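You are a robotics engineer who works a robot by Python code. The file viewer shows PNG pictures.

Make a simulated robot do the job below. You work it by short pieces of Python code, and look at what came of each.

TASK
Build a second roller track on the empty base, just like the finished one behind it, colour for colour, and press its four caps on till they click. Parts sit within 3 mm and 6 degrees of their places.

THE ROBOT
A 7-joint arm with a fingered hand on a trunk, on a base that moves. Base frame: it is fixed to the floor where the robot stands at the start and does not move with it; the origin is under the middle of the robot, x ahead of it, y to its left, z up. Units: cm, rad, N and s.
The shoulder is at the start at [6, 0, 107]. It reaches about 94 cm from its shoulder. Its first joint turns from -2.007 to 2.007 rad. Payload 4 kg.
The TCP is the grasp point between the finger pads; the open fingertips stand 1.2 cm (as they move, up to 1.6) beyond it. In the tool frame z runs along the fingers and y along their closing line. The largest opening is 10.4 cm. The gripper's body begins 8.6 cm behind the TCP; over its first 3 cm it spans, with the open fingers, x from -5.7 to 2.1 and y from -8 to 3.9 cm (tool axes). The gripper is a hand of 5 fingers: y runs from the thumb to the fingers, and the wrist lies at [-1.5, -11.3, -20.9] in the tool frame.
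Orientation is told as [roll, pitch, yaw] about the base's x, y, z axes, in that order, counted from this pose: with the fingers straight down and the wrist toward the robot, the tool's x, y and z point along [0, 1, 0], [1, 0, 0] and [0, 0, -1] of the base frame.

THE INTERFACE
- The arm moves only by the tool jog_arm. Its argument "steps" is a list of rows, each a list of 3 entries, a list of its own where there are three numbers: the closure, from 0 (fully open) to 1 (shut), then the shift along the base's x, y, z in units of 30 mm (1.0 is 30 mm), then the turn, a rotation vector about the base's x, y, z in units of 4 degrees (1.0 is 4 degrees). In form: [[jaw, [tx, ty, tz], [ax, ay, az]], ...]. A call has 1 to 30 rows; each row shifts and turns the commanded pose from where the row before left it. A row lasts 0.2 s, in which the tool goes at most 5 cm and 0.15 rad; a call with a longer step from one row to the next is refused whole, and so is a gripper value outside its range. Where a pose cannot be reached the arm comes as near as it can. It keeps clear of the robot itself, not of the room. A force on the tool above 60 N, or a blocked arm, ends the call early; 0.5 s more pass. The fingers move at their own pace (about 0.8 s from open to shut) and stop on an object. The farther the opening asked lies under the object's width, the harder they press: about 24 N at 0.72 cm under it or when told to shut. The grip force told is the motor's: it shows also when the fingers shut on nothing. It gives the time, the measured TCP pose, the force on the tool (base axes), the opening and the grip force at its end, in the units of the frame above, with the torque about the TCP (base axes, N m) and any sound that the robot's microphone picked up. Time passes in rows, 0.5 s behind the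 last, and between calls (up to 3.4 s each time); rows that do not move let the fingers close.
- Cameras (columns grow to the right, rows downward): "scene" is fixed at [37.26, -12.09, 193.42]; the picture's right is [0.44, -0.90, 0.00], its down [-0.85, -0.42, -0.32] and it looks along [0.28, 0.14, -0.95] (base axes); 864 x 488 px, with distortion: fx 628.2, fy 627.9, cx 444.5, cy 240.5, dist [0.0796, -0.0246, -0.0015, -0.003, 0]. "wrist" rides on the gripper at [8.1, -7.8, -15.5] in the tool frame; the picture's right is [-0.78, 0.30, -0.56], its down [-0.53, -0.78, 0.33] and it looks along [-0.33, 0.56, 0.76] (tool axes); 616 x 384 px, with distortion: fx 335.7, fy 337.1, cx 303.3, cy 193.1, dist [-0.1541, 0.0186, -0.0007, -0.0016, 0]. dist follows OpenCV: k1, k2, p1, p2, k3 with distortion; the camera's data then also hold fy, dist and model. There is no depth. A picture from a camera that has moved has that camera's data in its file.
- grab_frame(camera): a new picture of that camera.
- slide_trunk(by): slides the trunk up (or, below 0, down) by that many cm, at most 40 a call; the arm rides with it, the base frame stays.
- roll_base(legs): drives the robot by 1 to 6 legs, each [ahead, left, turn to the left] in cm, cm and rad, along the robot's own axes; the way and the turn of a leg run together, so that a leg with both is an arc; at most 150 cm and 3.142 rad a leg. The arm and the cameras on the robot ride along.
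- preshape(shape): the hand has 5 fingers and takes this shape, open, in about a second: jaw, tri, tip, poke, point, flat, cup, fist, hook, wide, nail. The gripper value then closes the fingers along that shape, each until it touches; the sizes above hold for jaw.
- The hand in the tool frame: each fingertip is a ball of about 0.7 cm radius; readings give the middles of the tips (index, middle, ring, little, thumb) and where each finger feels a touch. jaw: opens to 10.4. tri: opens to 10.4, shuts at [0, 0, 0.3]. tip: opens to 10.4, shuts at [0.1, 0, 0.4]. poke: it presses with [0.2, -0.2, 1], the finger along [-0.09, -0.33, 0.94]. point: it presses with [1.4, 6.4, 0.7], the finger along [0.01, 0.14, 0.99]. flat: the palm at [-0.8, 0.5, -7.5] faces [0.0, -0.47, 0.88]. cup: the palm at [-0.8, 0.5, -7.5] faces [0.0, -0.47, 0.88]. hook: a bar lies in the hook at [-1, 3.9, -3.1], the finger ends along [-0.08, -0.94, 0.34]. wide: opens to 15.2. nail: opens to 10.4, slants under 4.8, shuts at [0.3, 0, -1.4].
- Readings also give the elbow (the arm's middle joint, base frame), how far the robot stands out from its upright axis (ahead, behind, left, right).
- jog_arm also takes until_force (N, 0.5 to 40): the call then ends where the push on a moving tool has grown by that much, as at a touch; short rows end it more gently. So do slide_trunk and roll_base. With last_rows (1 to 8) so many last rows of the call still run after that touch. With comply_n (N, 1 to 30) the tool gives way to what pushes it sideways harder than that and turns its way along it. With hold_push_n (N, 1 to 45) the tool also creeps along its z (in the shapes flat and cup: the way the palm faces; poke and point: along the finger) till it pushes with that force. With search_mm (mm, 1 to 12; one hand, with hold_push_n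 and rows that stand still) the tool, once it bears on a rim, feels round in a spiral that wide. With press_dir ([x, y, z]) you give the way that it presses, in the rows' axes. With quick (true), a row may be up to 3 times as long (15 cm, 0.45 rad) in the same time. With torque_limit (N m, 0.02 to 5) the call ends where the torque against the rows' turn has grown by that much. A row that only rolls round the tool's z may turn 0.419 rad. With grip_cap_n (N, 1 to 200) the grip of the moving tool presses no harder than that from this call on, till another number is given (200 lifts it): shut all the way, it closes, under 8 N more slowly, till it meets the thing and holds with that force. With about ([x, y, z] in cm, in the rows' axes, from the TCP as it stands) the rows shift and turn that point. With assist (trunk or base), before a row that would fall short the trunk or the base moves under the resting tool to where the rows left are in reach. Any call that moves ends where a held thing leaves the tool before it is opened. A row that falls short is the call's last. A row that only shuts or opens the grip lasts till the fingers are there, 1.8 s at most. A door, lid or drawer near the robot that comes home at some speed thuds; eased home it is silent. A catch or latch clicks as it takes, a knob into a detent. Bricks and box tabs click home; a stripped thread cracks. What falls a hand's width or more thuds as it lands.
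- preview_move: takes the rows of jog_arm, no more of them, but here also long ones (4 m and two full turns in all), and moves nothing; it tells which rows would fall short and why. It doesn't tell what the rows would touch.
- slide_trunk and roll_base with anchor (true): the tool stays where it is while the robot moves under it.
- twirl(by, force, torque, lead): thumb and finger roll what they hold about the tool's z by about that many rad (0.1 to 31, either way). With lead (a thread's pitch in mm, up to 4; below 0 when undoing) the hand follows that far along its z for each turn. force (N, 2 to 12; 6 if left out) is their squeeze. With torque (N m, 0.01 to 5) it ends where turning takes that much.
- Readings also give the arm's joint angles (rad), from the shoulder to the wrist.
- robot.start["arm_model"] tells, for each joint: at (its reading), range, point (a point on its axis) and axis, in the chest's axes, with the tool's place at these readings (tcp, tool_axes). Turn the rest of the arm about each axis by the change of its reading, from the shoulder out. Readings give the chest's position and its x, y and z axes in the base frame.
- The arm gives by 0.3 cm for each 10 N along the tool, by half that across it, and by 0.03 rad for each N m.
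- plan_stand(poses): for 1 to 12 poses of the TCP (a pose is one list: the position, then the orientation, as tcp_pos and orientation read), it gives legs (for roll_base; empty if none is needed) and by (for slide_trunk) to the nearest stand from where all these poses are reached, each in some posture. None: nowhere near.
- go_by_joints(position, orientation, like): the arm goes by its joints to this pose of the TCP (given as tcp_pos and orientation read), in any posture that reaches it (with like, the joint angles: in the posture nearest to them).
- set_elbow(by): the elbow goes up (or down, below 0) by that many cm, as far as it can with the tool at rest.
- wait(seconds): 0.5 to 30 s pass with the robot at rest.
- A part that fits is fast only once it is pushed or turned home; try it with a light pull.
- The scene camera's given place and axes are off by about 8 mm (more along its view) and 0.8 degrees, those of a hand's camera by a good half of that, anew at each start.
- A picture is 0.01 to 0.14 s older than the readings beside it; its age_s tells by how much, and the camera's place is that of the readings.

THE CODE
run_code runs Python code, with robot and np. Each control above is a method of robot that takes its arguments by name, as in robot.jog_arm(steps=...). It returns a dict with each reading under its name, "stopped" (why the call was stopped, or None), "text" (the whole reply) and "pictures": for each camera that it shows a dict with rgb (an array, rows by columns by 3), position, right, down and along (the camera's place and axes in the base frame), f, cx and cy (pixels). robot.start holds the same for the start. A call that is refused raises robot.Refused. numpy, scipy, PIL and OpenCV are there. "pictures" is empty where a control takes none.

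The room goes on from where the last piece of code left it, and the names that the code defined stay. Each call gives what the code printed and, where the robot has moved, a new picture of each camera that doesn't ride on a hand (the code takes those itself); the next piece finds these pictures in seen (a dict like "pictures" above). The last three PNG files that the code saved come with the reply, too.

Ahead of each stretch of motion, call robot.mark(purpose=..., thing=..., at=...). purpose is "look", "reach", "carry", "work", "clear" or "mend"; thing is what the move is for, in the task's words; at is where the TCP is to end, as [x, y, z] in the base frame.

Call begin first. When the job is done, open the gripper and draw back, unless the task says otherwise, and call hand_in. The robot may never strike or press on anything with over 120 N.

Request:
begin()

```text
The code runs in /workdir/runs/start0.
clock: 0.0
tcp_pos: [51.42, -5.96, 97.54]
orientation: [-0.001, 0.002, -0.002]
force: [-0.1, 0.2, 0.7]
ft_torque: [0.01, 0.03, 0.0]
opening: 10.38
finger_force: 0.1
shape: jaw
fingertips: [[0.6, 5.72, 0.3], [-1.1, 5.81, 0.41], [-2.68, 5.95, 0.03], [-4.31, 5.75, -1.86], [-0.01, -5.86, 0.16]]
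joint angles: [0.778, 0.279, 0.635, 2.04, -0.152, 0.241, -0.079]
elbow: [12.63, -7.04, 140.49]
trunk travel left (down, up): [-65.0, 34.0]
robot x, y, heading: [0.01, 0.09, 0.006]
stands out: [59.0, 27.6, 27.6, 27.6]
chest position: [0.15, -0.06, 106.98]
chest axes: [[1.0, 0.0, -0.001], [0.0, 1.0, -0.0003], [0.001, 0.0003, 1.0]]
at 0 s; pictures: scene
```

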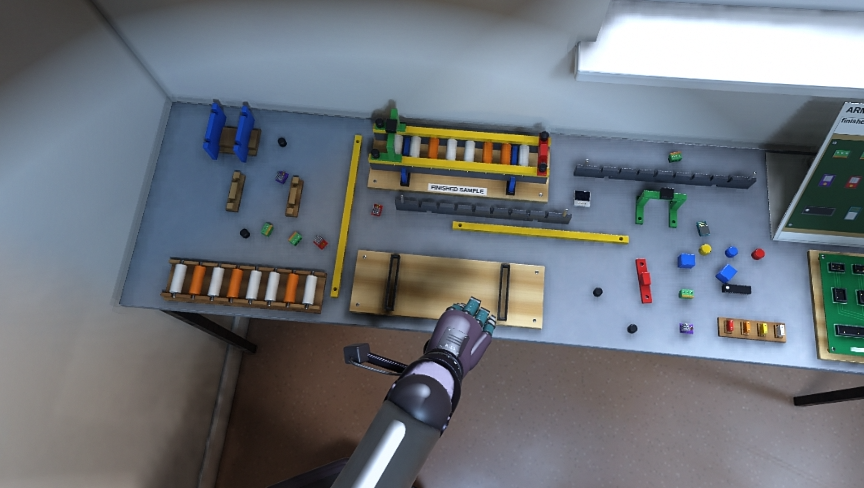

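```python
import numpy as np, cv2
from PIL import Image
print(robot.start.keys())
for k,v in robot.start.items():
    if k not in ('pictures','text'): print(k, v)
P=robot.start['pictures']
for k,v in P.items(): print(k,{a:b for a,b in v.items() if a!='rgb'})
im=P['scene']['rgb']
def crop(im,x0,y0,x1,y1,s,name):
    c=cv2.resize(im[y0:y1,x0:x1],None,fx=s,fy=s,interpolation=cv2.INTER_CUBIC)
    Image.fromarray(c).save(name)
crop(im,340,85,600,255,6,'a.png')
crop(im,140,85,400,325,5,'b.png')
w=robot.grab_frame(camera='wrist')
print(w.keys())
print({a:b for a,b in w['pictures']['wrist'].items() if a!='rgb'})
crop(w['pictures']['wrist']['rgb'],0,0,616,384,2,'c.png')
```

```text
dict_keys(['stopped', 'text', 'clock', 'tcp_pos', 'orientation', 'force', 'ft_torque', 'opening', 'finger_force', 'shape', 'fingertips', 'joint angles', 'elbow', 'trunk travel left (down, up)', 'robot x, y, heading', 'stands out', 'chest position', 'chest axes', 'pictures', 'arm_model'])
stopped None
clock 0.0
tcp_pos [51.42, -5.96, 97.54]
orientation [-0.001, 0.002, -0.002]
force [-0.1, 0.2, 0.7]
ft_torque [0.01, 0.03, 0.0]
opening 10.38
finger_force 0.1
shape jaw
fingertips [[0.6, 5.72, 0.3], [-1.1, 5.81, 0.41], [-2.68, 5.95, 0.03], [-4.31, 5.75, -1.86], [-0.01, -5.86, 0.16]]
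joint angles [0.778, 0.279, 0.635, 2.04, -0.152, 0.241, -0.079]
elbow [12.63, -7.04, 140.49]
trunk travel left (down, up) [-65.0, 34.0]
robot x, y, heading [0.01, 0.09, 0.006]
stands out [59.0, 27.6, 27.6, 27.6]
chest position [0.15, -0.06, 106.98]
chest axes [[1.0, 0.0, -0.001], [0.0, 1.0, -0.0003], [0.001, 0.0003, 1.0]]
arm_model {'at': [0.77789, 0.28013, 0.636, 2.03977, -0.15219, 0.24051, -0.07906], 'range': [[-1.95477, 1.95477], [-0.31416, 2.70526], [-2.56563, 2.56563], [0.03491, 2.6529], [-2.86234, 2.86234], [-2.00713, 2.00713], [-3.00197, 3.00197]], 'point': [[5.9, -0.03, -9.98], [5.89, -0.03, 0.02], [7.95, -2.07, 10.11], [12.75, -6.83, 33.66], [21.43, -7.04, 26.58], [39.87, -7.48, 11.54], [44.08, -7.48, 5.95]], 'axis': [[0.001, 0.0003, -1.0], [0.7018, 0.7124, 0.0009], [0.1959, -0.1942, 0.9612], [0.1577, 0.9737, 0.1646], [0.7748, -0.0186, -0.632], [0.0631, 0.9969, 0.0479], [0.6026, 0.0002, -0.798]], 'slides': [False, False, False, False, False, False, False], 'tcp': [51.23, -5.98, -9.37], 'tool_axes': [[0.0, 1.0, 0.0003], [1.0, 0.0, 0.001], [0.001, 0.0003, -1.0]]}
scene {'position': array([ 37.26, -12.09, 193.42]), 'right': array([ 0.4404, -0.8978,  0.    ]), 'down': array([-0.8519, -0.4179, -0.3155]), 'along': array([ 0.2832,  0.1389, -0.9489]), 'f': 628.2, 'cx': 444.5, 'cy': 240.5, 'fy': 627.9, 'dist': array([ 0.0796, -0.0246, -0.0015, -0.003 ,  0.    ]), 'model': 'radial', 'age_s': 0.039}
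wrist {'position': array([ 43.73,   2.41, 113.15]), 'right': array([ 0.2972, -0.7754,  0.5571]), 'down': array([-0.7769, -0.5356, -0.3309]), 'along': array([ 0.5549, -0.3345, -0.7617]), 'f': 335.7, 'cx': 303.3, 'cy': 193.1, 'fy': 337.1, 'dist': array([-0.1541,  0.0186, -0.0007, -0.0016,  0.    ]), 'model': 'radial', 'age_s': 0.047}
dict_keys(['stopped', 'text', 'taken', 'pictures'])
{'position': array([ 43.73,   2.41, 113.15]), 'right': array([ 0.2972, -0.7754,  0.5571]), 'down': array([-0.7769, -0.5356, -0.3309]), 'along': array([ 0.5549, -0.3345, -0.7617]), 'f': 335.7, 'cx': 303.3, 'cy': 193.1, 'fy': 337.1, 'dist': array([-0.1541,  0.0186, -0.0007, -0.0016,  0.    ]), 'model': 'radial', 'age_s': 0.047}
at 0 s; pictures: a.png, b.png, c.png
```

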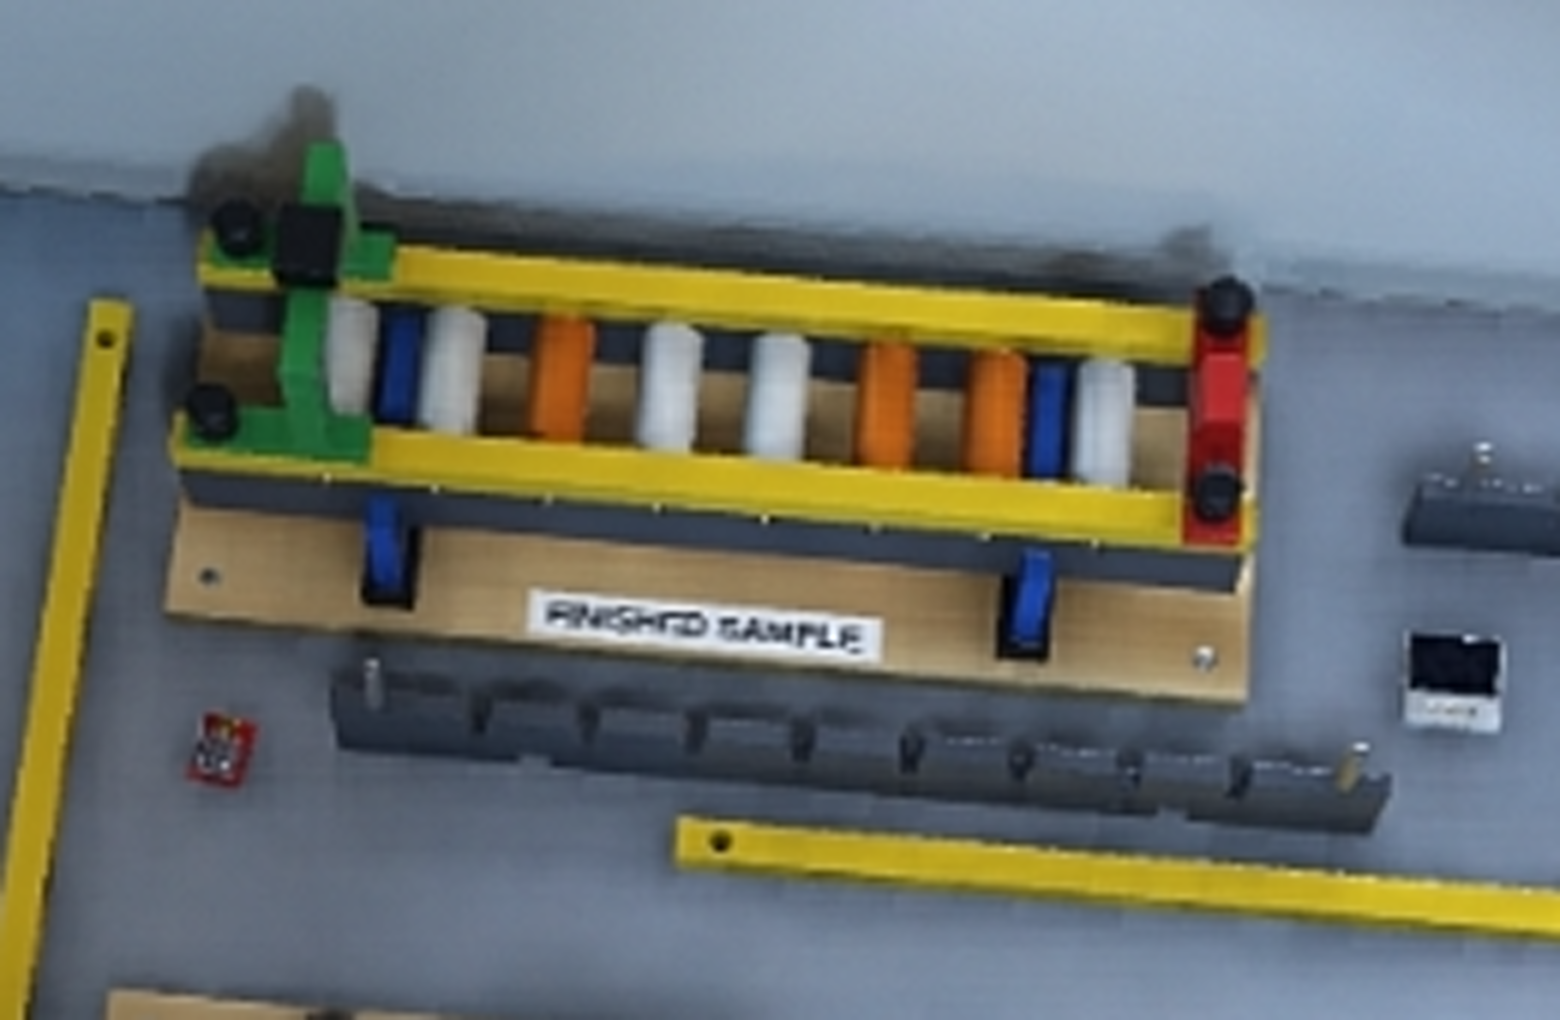

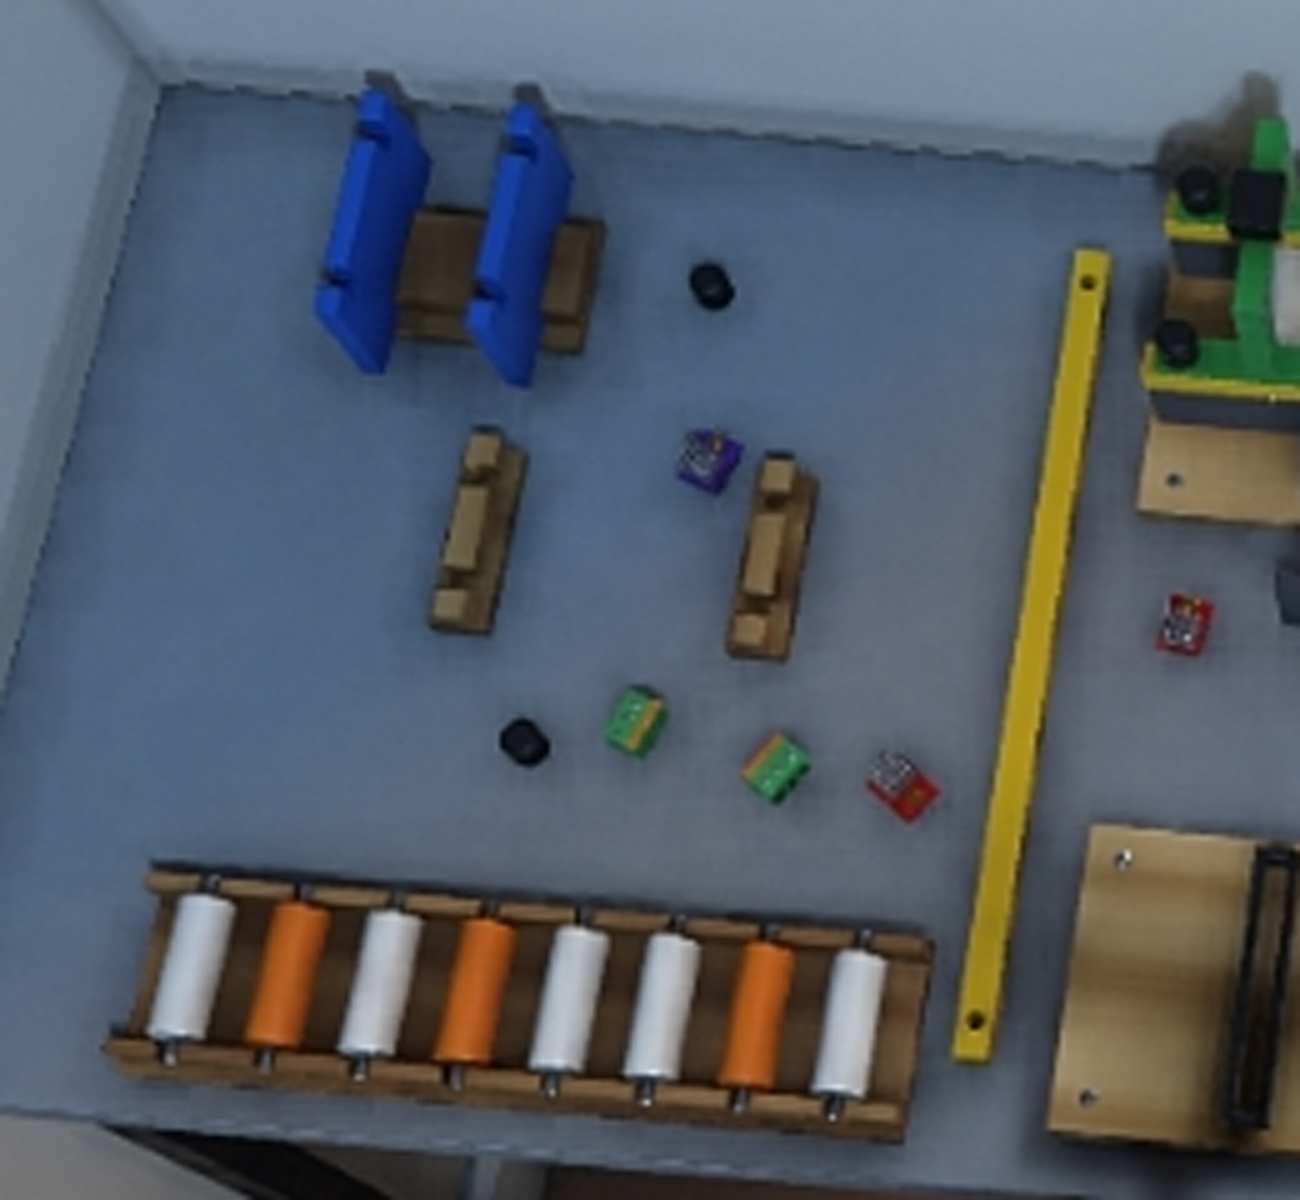

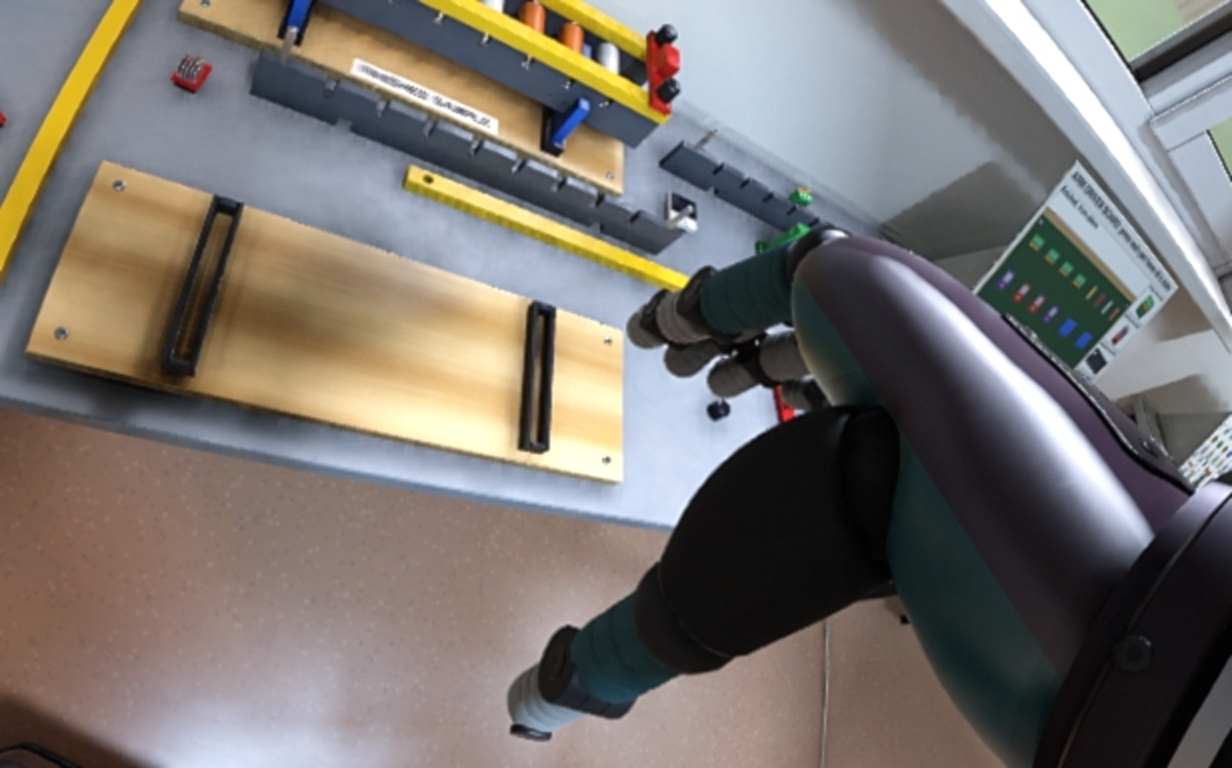

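```python
def stack(cam,n=8):
    L=[robot.grab_frame(camera=cam)['pictures'][cam] for i in range(n)]
    p=dict(L[-1]); p['rgb']=np.mean([l['rgb'].astype(float) for l in L],0).round().astype(np.uint8)
    p['sd']=np.std([l['rgb'].astype(float) for l in L],0).mean()
    return p
S0=stack('scene',10); W0=stack('wrist',6)
print(S0['sd'],W0['sd'])
def crop(im,x0,y0,x1,y1,s,name,gam=1.0,grid=0):
    if isinstance(im,dict): im=im['rgb']
    c=im[y0:y1,x0:x1].astype(np.float32)/255
    c=cv2.resize(c,None,fx=s,fy=s,interpolation=cv2.INTER_CUBIC).clip(0,1)**gam
    c=np.ascontiguousarray((c*255).astype(np.uint8))
    if grid:
        for x in range((x0//grid+1)*grid,x1,grid):
            X=int((x-x0+0.5)*s); cv2.line(c,(X,0),(X,8),(255,0,255),1); cv2.putText(c,str(x),(X-12,20),0,0.4,(255,0,255),1)
        for y in range((y0//grid+1)*grid,y1,grid):
            Y=int((y-y0+0.5)*s); cv2.line(c,(0,Y),(8,Y),(255,0,255),1); cv2.putText(c,str(y),(10,Y+4),0,0.4,(255,0,255),1)
    if name: Image.fromarray(c).save(name)
    return c
crop(S0,560,130,800,350,6,'a.png',0.75,20)
crop(S0,360,90,570,240,7,'b.png',0.65,20)
crop(W0,100,0,420,150,5,'c.png',0.7,20)
```

```text
0.701540502211832 4.966334593366868
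at 0 s; pictures: a.png, b.png, c.png
```

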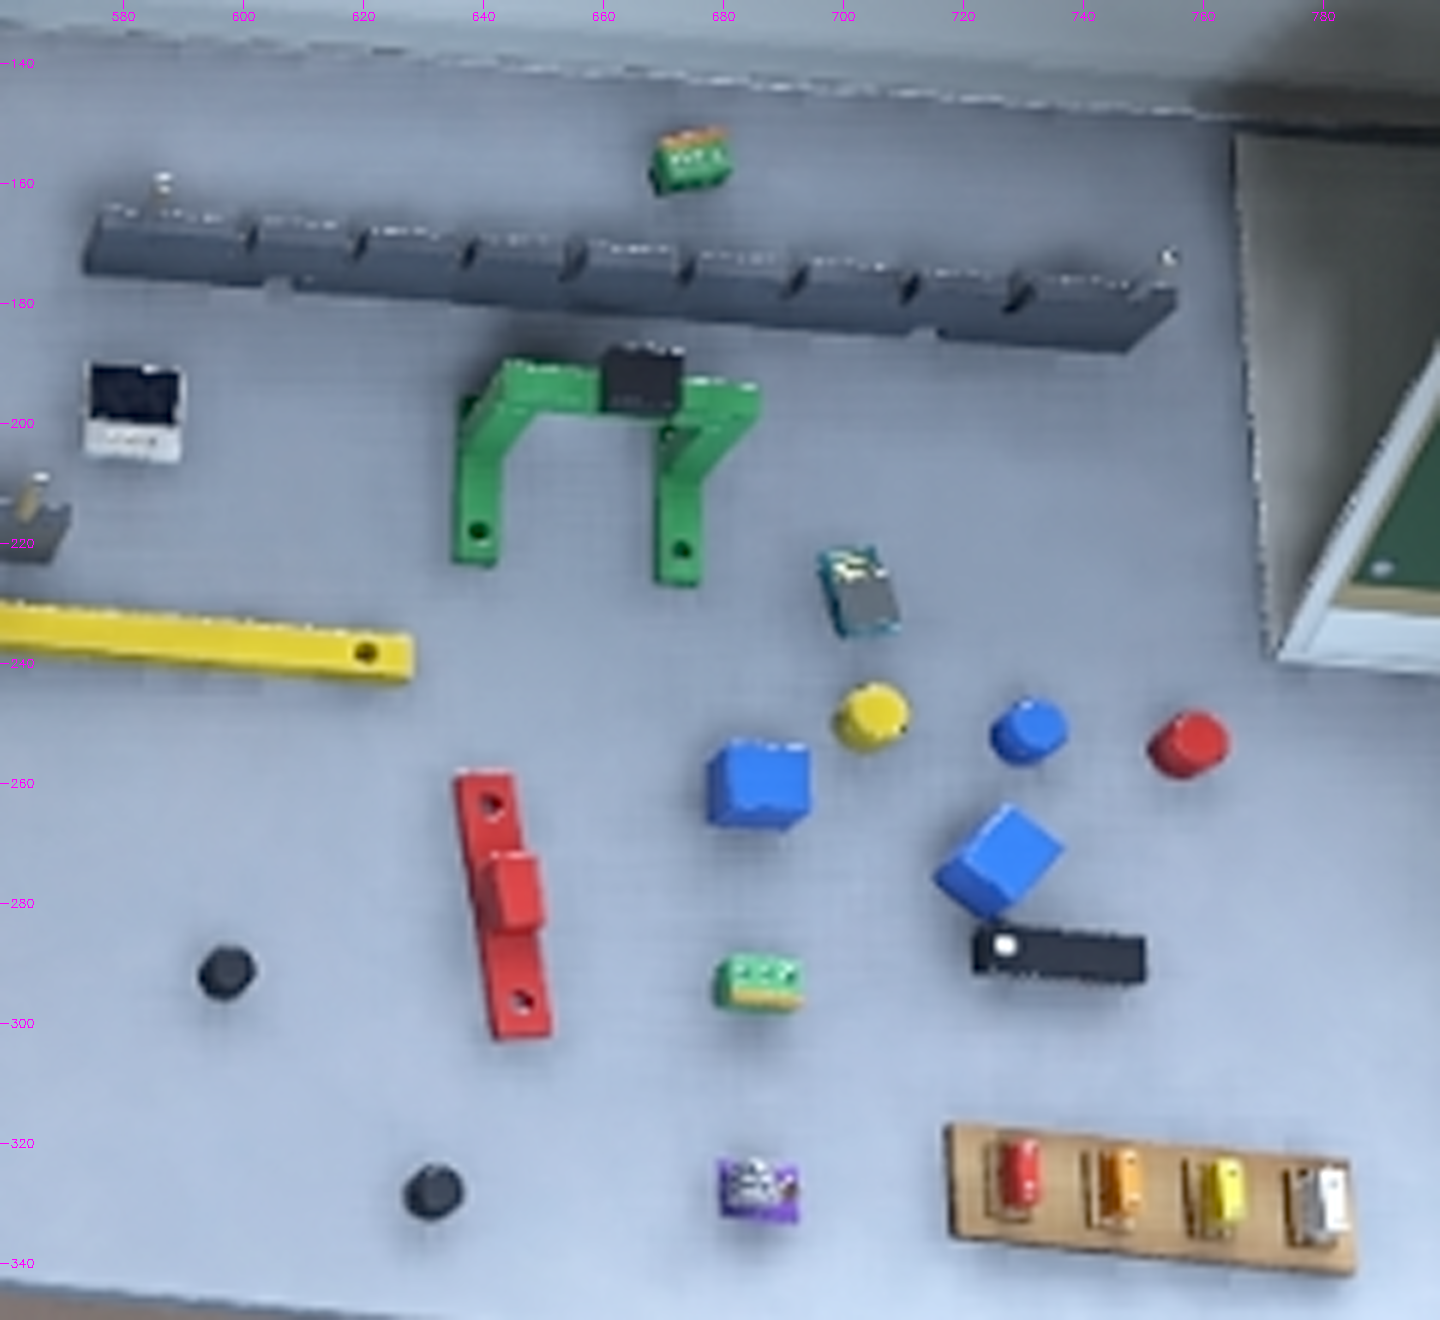

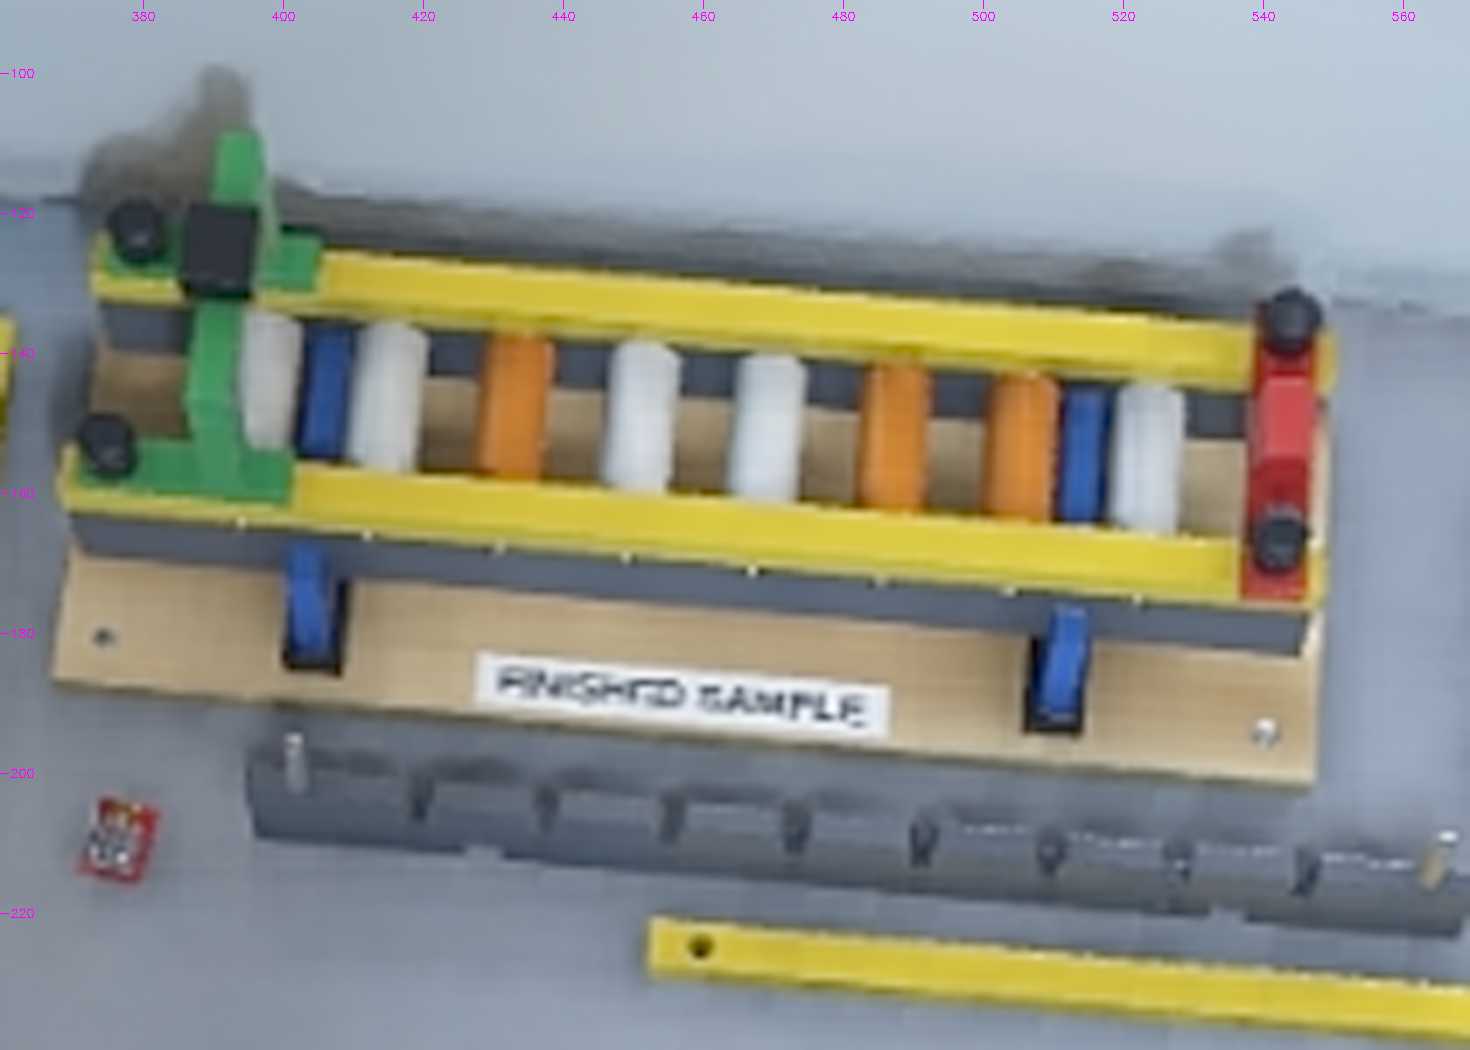

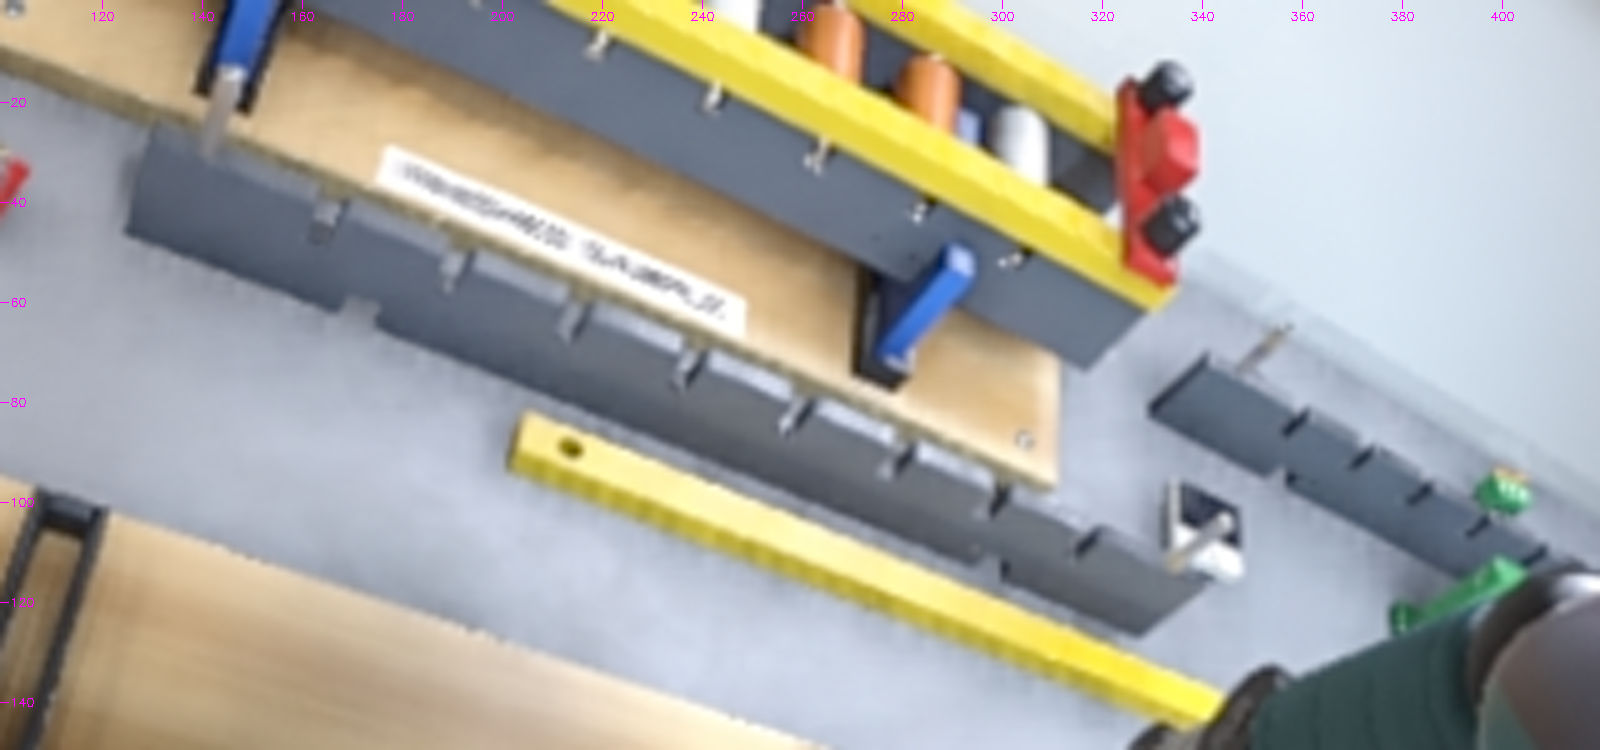

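```python
from scipy.spatial.transform import Rotation as Rot
from scipy.optimize import least_squares
np.set_printoptions(precision=3,suppress=True,linewidth=160)
def Kof(p): return np.array([[p['f'],0,p['cx']],[0,p['fy'],p['cy']],[0,0,1.]])
def Rof(p):
    R=np.array([p['right'],p['down'],p['along']],float); U,_,V=np.linalg.svd(R); return U@V
def proj(p,X):
    X=np.atleast_2d(np.array(X,float)); c=(X-p['position'])@Rof(p).T
    x=c[:,0]/c[:,2]; y=c[:,1]/c[:,2]; k1,k2,p1,p2,k3=p['dist']; r2=x*x+y*y
    f=1+k1*r2+k2*r2*r2+k3*r2**3
    xd=x*f+2*p1*x*y+p2*(r2+2*x*x); yd=y*f+p1*(r2+2*y*y)+2*p2*x*y
    return np.stack([p['f']*xd+p['cx'],p['fy']*yd+p['cy']],1)
def ray(p,uv):
    uv=np.array(uv,float).reshape(-1,1,2)
    n=cv2.undistortPointsIter(uv,Kof(p),np.array(p['dist'],float),None,None,(3,60,1e-10)).reshape(-1,2)
    d=np.c_[n,np.ones(len(n))]@Rof(p); return d/np.linalg.norm(d,axis=1)[:,None]
def onz(p,uv,z):
    d=ray(p,uv); t=(z-p['position'][2])/d[:,2]; r=p['position']+d*t[:,None]
    return r[0] if len(r)==1 else r
def tri(obs):
    A=np.zeros((3,3)); b=np.zeros(3)
    for p,uv in obs:
        d=ray(p,uv)[0]; M=np.eye(3)-np.outer(d,d); A+=M; b+=M@p['position']
    X=np.linalg.solve(A,b)
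    return X,[ (proj(p,X)[0]-uv).round(1) for p,uv in obs]
crop(S0,340,240,560,340,7,'a.png',0.8,20)
crop(W0,0,70,330,250,5,'b.png',0.8,20)
crop(S0,190,90,330,250,8,'c.png',0.6,20)
```

```text
at 0 s; pictures: a.png, b.png, c.png
```

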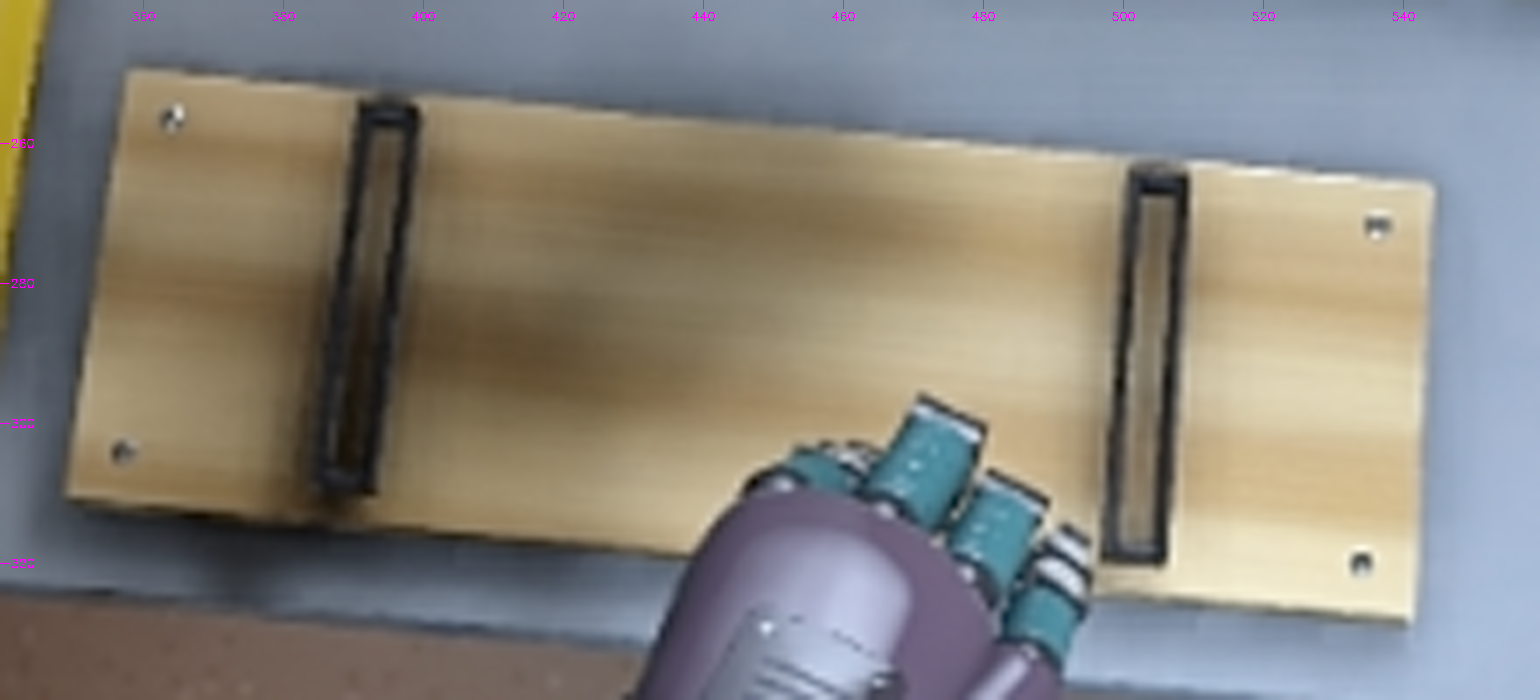

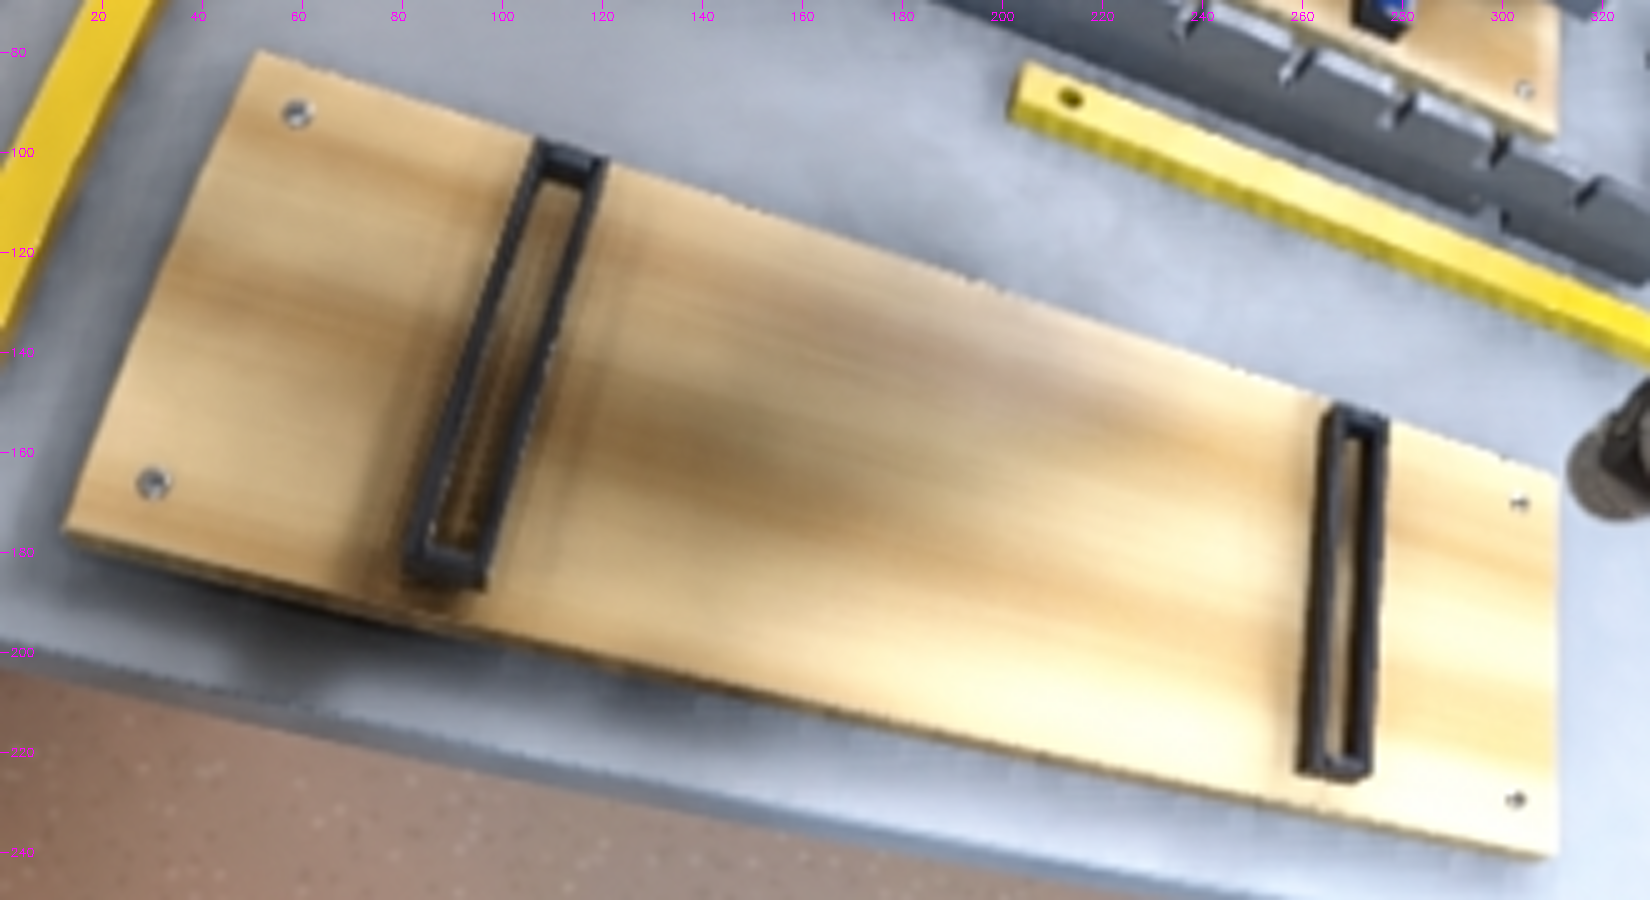

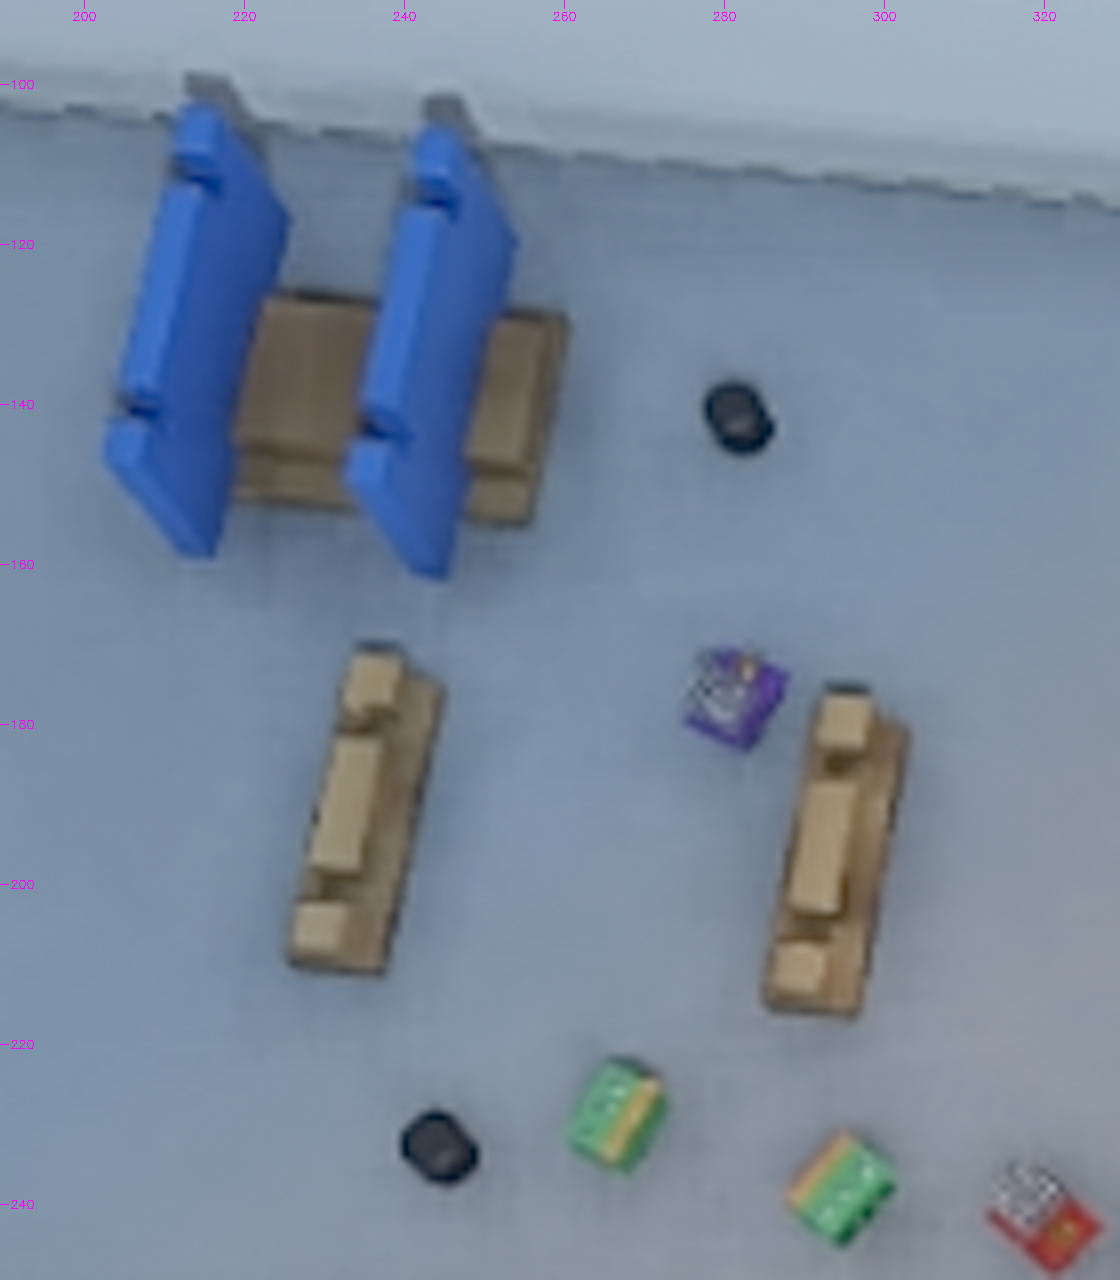

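```python
def cp(x0,y0,s): return lambda X,Y: np.array([x0+X/s-0.5,y0+Y/s-0.5])
sa=cp(340,240,7); wb=cp(0,70,5); sb=cp(360,90,7); wc=cp(100,0,5); sr=cp(560,130,6); sc=cp(190,90,8)
pairs={'scFL':(sa(172,118),wb(297,112)),'scNL':(sa(123,452),wb(153,482)),'scFR':(sa(1378,224),wb(1520,501)),'scNR':(sa(1361,563),wb(1516,799)),
'cFL':(sa(127,68),wb(257,49)),'cFR':(sa(1436,183),wb(1558,476)),'cNR':(sa(1413,620),wb(1557,853)),'cNL':(sa(66,494),wb(63,527)),
'holeY':(sb(700,945),wb(1070,97)),'s_scNR':(sb(1265,733),wc(1024,440)),'s_scNL':(sb(104,637),wc(14,8)),
'pinL':(sb(293,742),wc(234,74)),'pinR':(sb(1446,838),wc(1222,522)),'pin2L':(sr(164,180),wc(1284,333)),
'capNR':(sb(1280,534),wc(1178,220)),'capFR':(sb(1294,311),wc(1172,78)),'railBL':(sb(256,836),wc(127,233)),'railBR':(sb(1460,937),wc(1140,637)),
'rail2BL':(sr(83,272),wc(1149,409)),'s_railBR':(sb(1300,655),wc(1087,370))}
for k,(a,b) in pairs.items():
    X,e=tri([(S0,a),(W0,b)]); print(k,X,e)
```

```text
scFL [61.923 17.276 78.282] [array([-0.7,  0. ]), array([1.3, 0.3])]
scNL [52.767 13.223 81.415] [array([-0.3,  0.1]), array([ 0.7, -0. ])]
scFR [ 75.125 -13.369  74.729] [array([-0.9, -1.8]), array([0.8, 2.5])]
scNR [ 66.312 -16.852  74.248] [array([-0.5, -2.1]), array([0.4, 2.8])]
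cFL [62.717 19.064 78.064] [array([-0.4,  0. ]), array([0.7, 0.1])]
cFR [ 76.998 -14.339  74.57 ] [array([-1. , -1.9]), array([0.9, 2.5])]
cNR [ 65.559 -18.755  74.133] [array([-0.4, -2.3]), array([0.3, 3. ])]
cNL [51.189 13.93  81.508] [array([ 0.1, -0. ]), array([-0.1,  0. ])]
holeY [76.722  4.262 75.926] [array([-1.4, -1. ]), array([1.7, 1.9])]
s_scNR [90.168 -7.562 75.13 ] [array([-1.1, -1.2]), array([1. , 1.7])]
s_scNL [77.224 23.314 76.905] [array([-0.4, -0. ]), array([0.5, 0.2])]
pinL [75.073 15.824 81.772] [array([-0.8, -0.2]), array([1.1, 0.7])]
pinR [ 87.315 -13.499  80.037] [array([-1. , -1.3]), array([0.8, 1.7])]
pin2L [ 98.777 -13.196  79.997] [array([-0.6, -0.7]), array([0.4, 0.9])]
capNR [91.141 -6.099 85.098] [array([-0.7, -0.7]), array([0.6, 1.1])]
capFR [97.315 -3.76  85.33 ] [array([-0.9, -0.7]), array([0.7, 1.1])]
railBL [74.04  16.932 75.814] [array([-0.8, -0.2]), array([1.1, 0.6])]
railBR [ 87.568 -15.094  73.538] [array([-1. , -1.6]), array([0.8, 1.9])]
rail2BL [ 97.664 -11.835  74.083] [array([-1.5, -1.6]), array([1.1, 2.1])]
s_railBR [91.397 -7.622 78.25 ] [array([-1.1, -1.2]), array([1. , 1.6])]
at 0 s; pictures: none, as the robot has not moved
```

```python
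def adj(p,d):
    q=dict(p); R=Rof(p); R2=Rot.from_rotvec(d[3:6]).as_matrix()@R
    q['position']=np.array(p['position'])+R.T@d[:3]; q['right'],q['down'],q['along']=R2; return q
names=list(pairs); lev=['scFL','scNL','scFR','scNR','cFL','cFR','cNR','cNL','s_scNR','s_scNL']; tab=['railBL','railBR','rail2BL']
X0=np.array([tri([(S0,pairs[k][0]),(W0,pairs[k][1])])[0] for k in names])
def res(x):
    ds,dw=x[:6],x[6:12]; zb,zt=x[12:14]; X=x[14:].reshape(-1,3)
    s=adj(S0,ds); w=adj(W0,dw)
    r=[ds/np.array([.5,.5,.8,.009,.009,.009]),dw/np.array([.3,.3,.4,.006,.006,.006])]
    r.append(((proj(s,X)-[pairs[k][0] for k in names])/0.35).ravel()); r.append(((proj(w,X)-[pairs[k][1] for k in names])/0.5).ravel())
    r.append([(X[names.index(k),2]-zb-(0.05 if 'sc' in k else 0))/0.03 for k in lev]); r.append([(X[names.index(k),2]-zt)/0.03 for k in tab])
    return np.concatenate(r)
o=least_squares(res,np.r_[np.zeros(12),75,74,X0.ravel()])
C=np.linalg.inv(o.jac.T@o.jac)
print(o.cost,o.x[:14],np.sqrt(np.diag(C))[:14])
X=o.x[14:].reshape(-1,3); Pts=dict(zip(names,X))
d=(Pts['cFR']+Pts['cNR']-Pts['cFL']-Pts['cNL']); TH=np.arctan2(d[1],d[0])+np.pi/2; print('theta',np.degrees(TH))
O=np.mean([Pts[k] for k in lev[:8]],0); O[2]=0; print(O)
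def T2B(q):
    q=np.array(q,float); c,s=np.cos(TH),np.sin(TH); M=np.array([[s,-c,0],[c,s,0],[0,0,1]]); return q@M+O
def B2T(q):
    q=np.array(q,float); c,s=np.cos(TH),np.sin(TH); M=np.array([[s,-c,0],[c,s,0],[0,0,1]]); return (q-O)@M.T
for k in names: print(k,B2T(Pts[k]))
DS,DW=o.x[:6].copy(),o.x[6:12].copy()
print('robot',B2T([0,0,0]))
```

```text
8.91710069850625 [ 0.167  0.014  0.051 -0.007  0.003 -0.007 -0.045 -0.013 -0.068  0.001 -0.004  0.005 74.753 73.626] [0.432 0.439 0.79  0.004 0.004 0.005 0.292 0.287 0.386 0.004 0.004 0.004 0.67  0.717]
theta 20.437441525416194
[64.967  1.079  0.   ]
scFL [-17.035   4.819  74.803]
scNL [-17.049  -4.827  74.803]
scFR [17.011  4.822 74.803]
scNR [16.991 -4.809 74.804]
cFL [-18.474   6.188  74.753]
cFR [18.548  6.193 74.75 ]
cNR [18.47  -6.195 74.755]
cNL [-18.461  -6.19   74.752]
holeY [ 1.179 13.238 74.774]
s_scNR [17.01  21.276 74.801]
s_scNL [-17.053  21.227  74.803]
pinL [-10.521  16.193  80.193]
pinR [21.518 16.344 79.925]
pin2L [25.301 27.326 79.814]
capNR [15.995 22.754 84.788]
capFR [16.    29.472 84.963]
railBL [-12.011  15.846  73.626]
railBR [23.024 15.904 73.622]
rail2BL [23.741 26.865 73.63 ]
s_railBR [17.52  22.442 77.892]
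robot [-21.674 -61.255   0.   ]
at 0 s; pictures: none, as the robot has not moved
```

```python
def rect(p,u0,u1,v0,v1,z,s,name=None,gam=0.7,step=2):
    U,V=np.meshgrid(np.arange(u0,u1,1/s)+.5/s,np.arange(v1,v0,-1/s)-.5/s)
    uv=proj(p,T2B(np.stack([U.ravel(),V.ravel(),np.full(U.size,z)],1))).reshape(*U.shape,2).astype(np.float32)
    c=cv2.remap(p['rgb'].astype(np.float32)/255,uv[...,0],uv[...,1],cv2.INTER_CUBIC).clip(0,1)**gam
    c=np.ascontiguousarray((c*255).astype(np.uint8))
    for u in np.arange(np.ceil(u0/step)*step,u1,step):
        X=int((u-u0)*s); cv2.line(c,(X,0),(X,8),(255,0,255),1); cv2.putText(c,'%g'%u,(X-10,20),0,0.4,(255,0,255),1)
        for v in np.arange(np.ceil(v0/step)*step,v1,step): cv2.circle(c,(X,int((v1-v)*s)),1,(255,0,255),-1)
    for v in np.arange(np.ceil(v0/step)*step,v1,step):
        Y=int((v1-v)*s); cv2.putText(c,'%g'%v,(2,Y+4),0,0.4,(255,0,255),1)
    if name: Image.fromarray(c).save(name)
    return c
Sa=adj(S0,DS)
rect(Sa,-68,-14,-12,38,73.6,26,'a.png'); rect(Sa,10,70,-12,38,73.6,26,'b.png')
def onT(p,uv,z): return B2T(onz(p,uv,z))
print('plates bottom near', onT(Sa,sc(215,557),74),onT(Sa,sc(447,578),74),'far',onT(Sa,sc(290,217),74),onT(Sa,sc(518,241),74))
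for z in (79,80,81,82): print(z,'top near', onT(Sa,sc(143,470),z),onT(Sa,sc(382,487),z),'far',onT(Sa,sc(218,105),z),onT(Sa,sc(455,127),z))
print(B2T(Sa['position']))
```

```text
plates bottom near [-50.265  23.235  74.   ] [-44.273  23.232  74.   ] far [-50.304  33.22   74.   ] [-44.257  33.125  74.   ]
79 top near [-50.271  23.164  79.   ] [-44.357  23.291  79.   ] far [-50.497  33.541  79.   ] [-44.455  33.533  79.   ]
80 top near [-49.806  22.695  80.   ] [-43.945  22.82   80.   ] far [-50.03  32.98  80.  ] [-44.041  32.973  80.   ]
81 top near [-49.342  22.225  81.   ] [-43.532  22.349  81.   ] far [-49.564  32.42   81.   ] [-43.628  32.413  81.   ]
82 top near [-48.878  21.756  82.   ] [-43.12   21.879  82.   ] far [-49.098  31.86   82.   ] [-43.214  31.852  82.   ]
[  2.831 -30.543 193.368]
at 0 s; pictures: a.png, b.png
```

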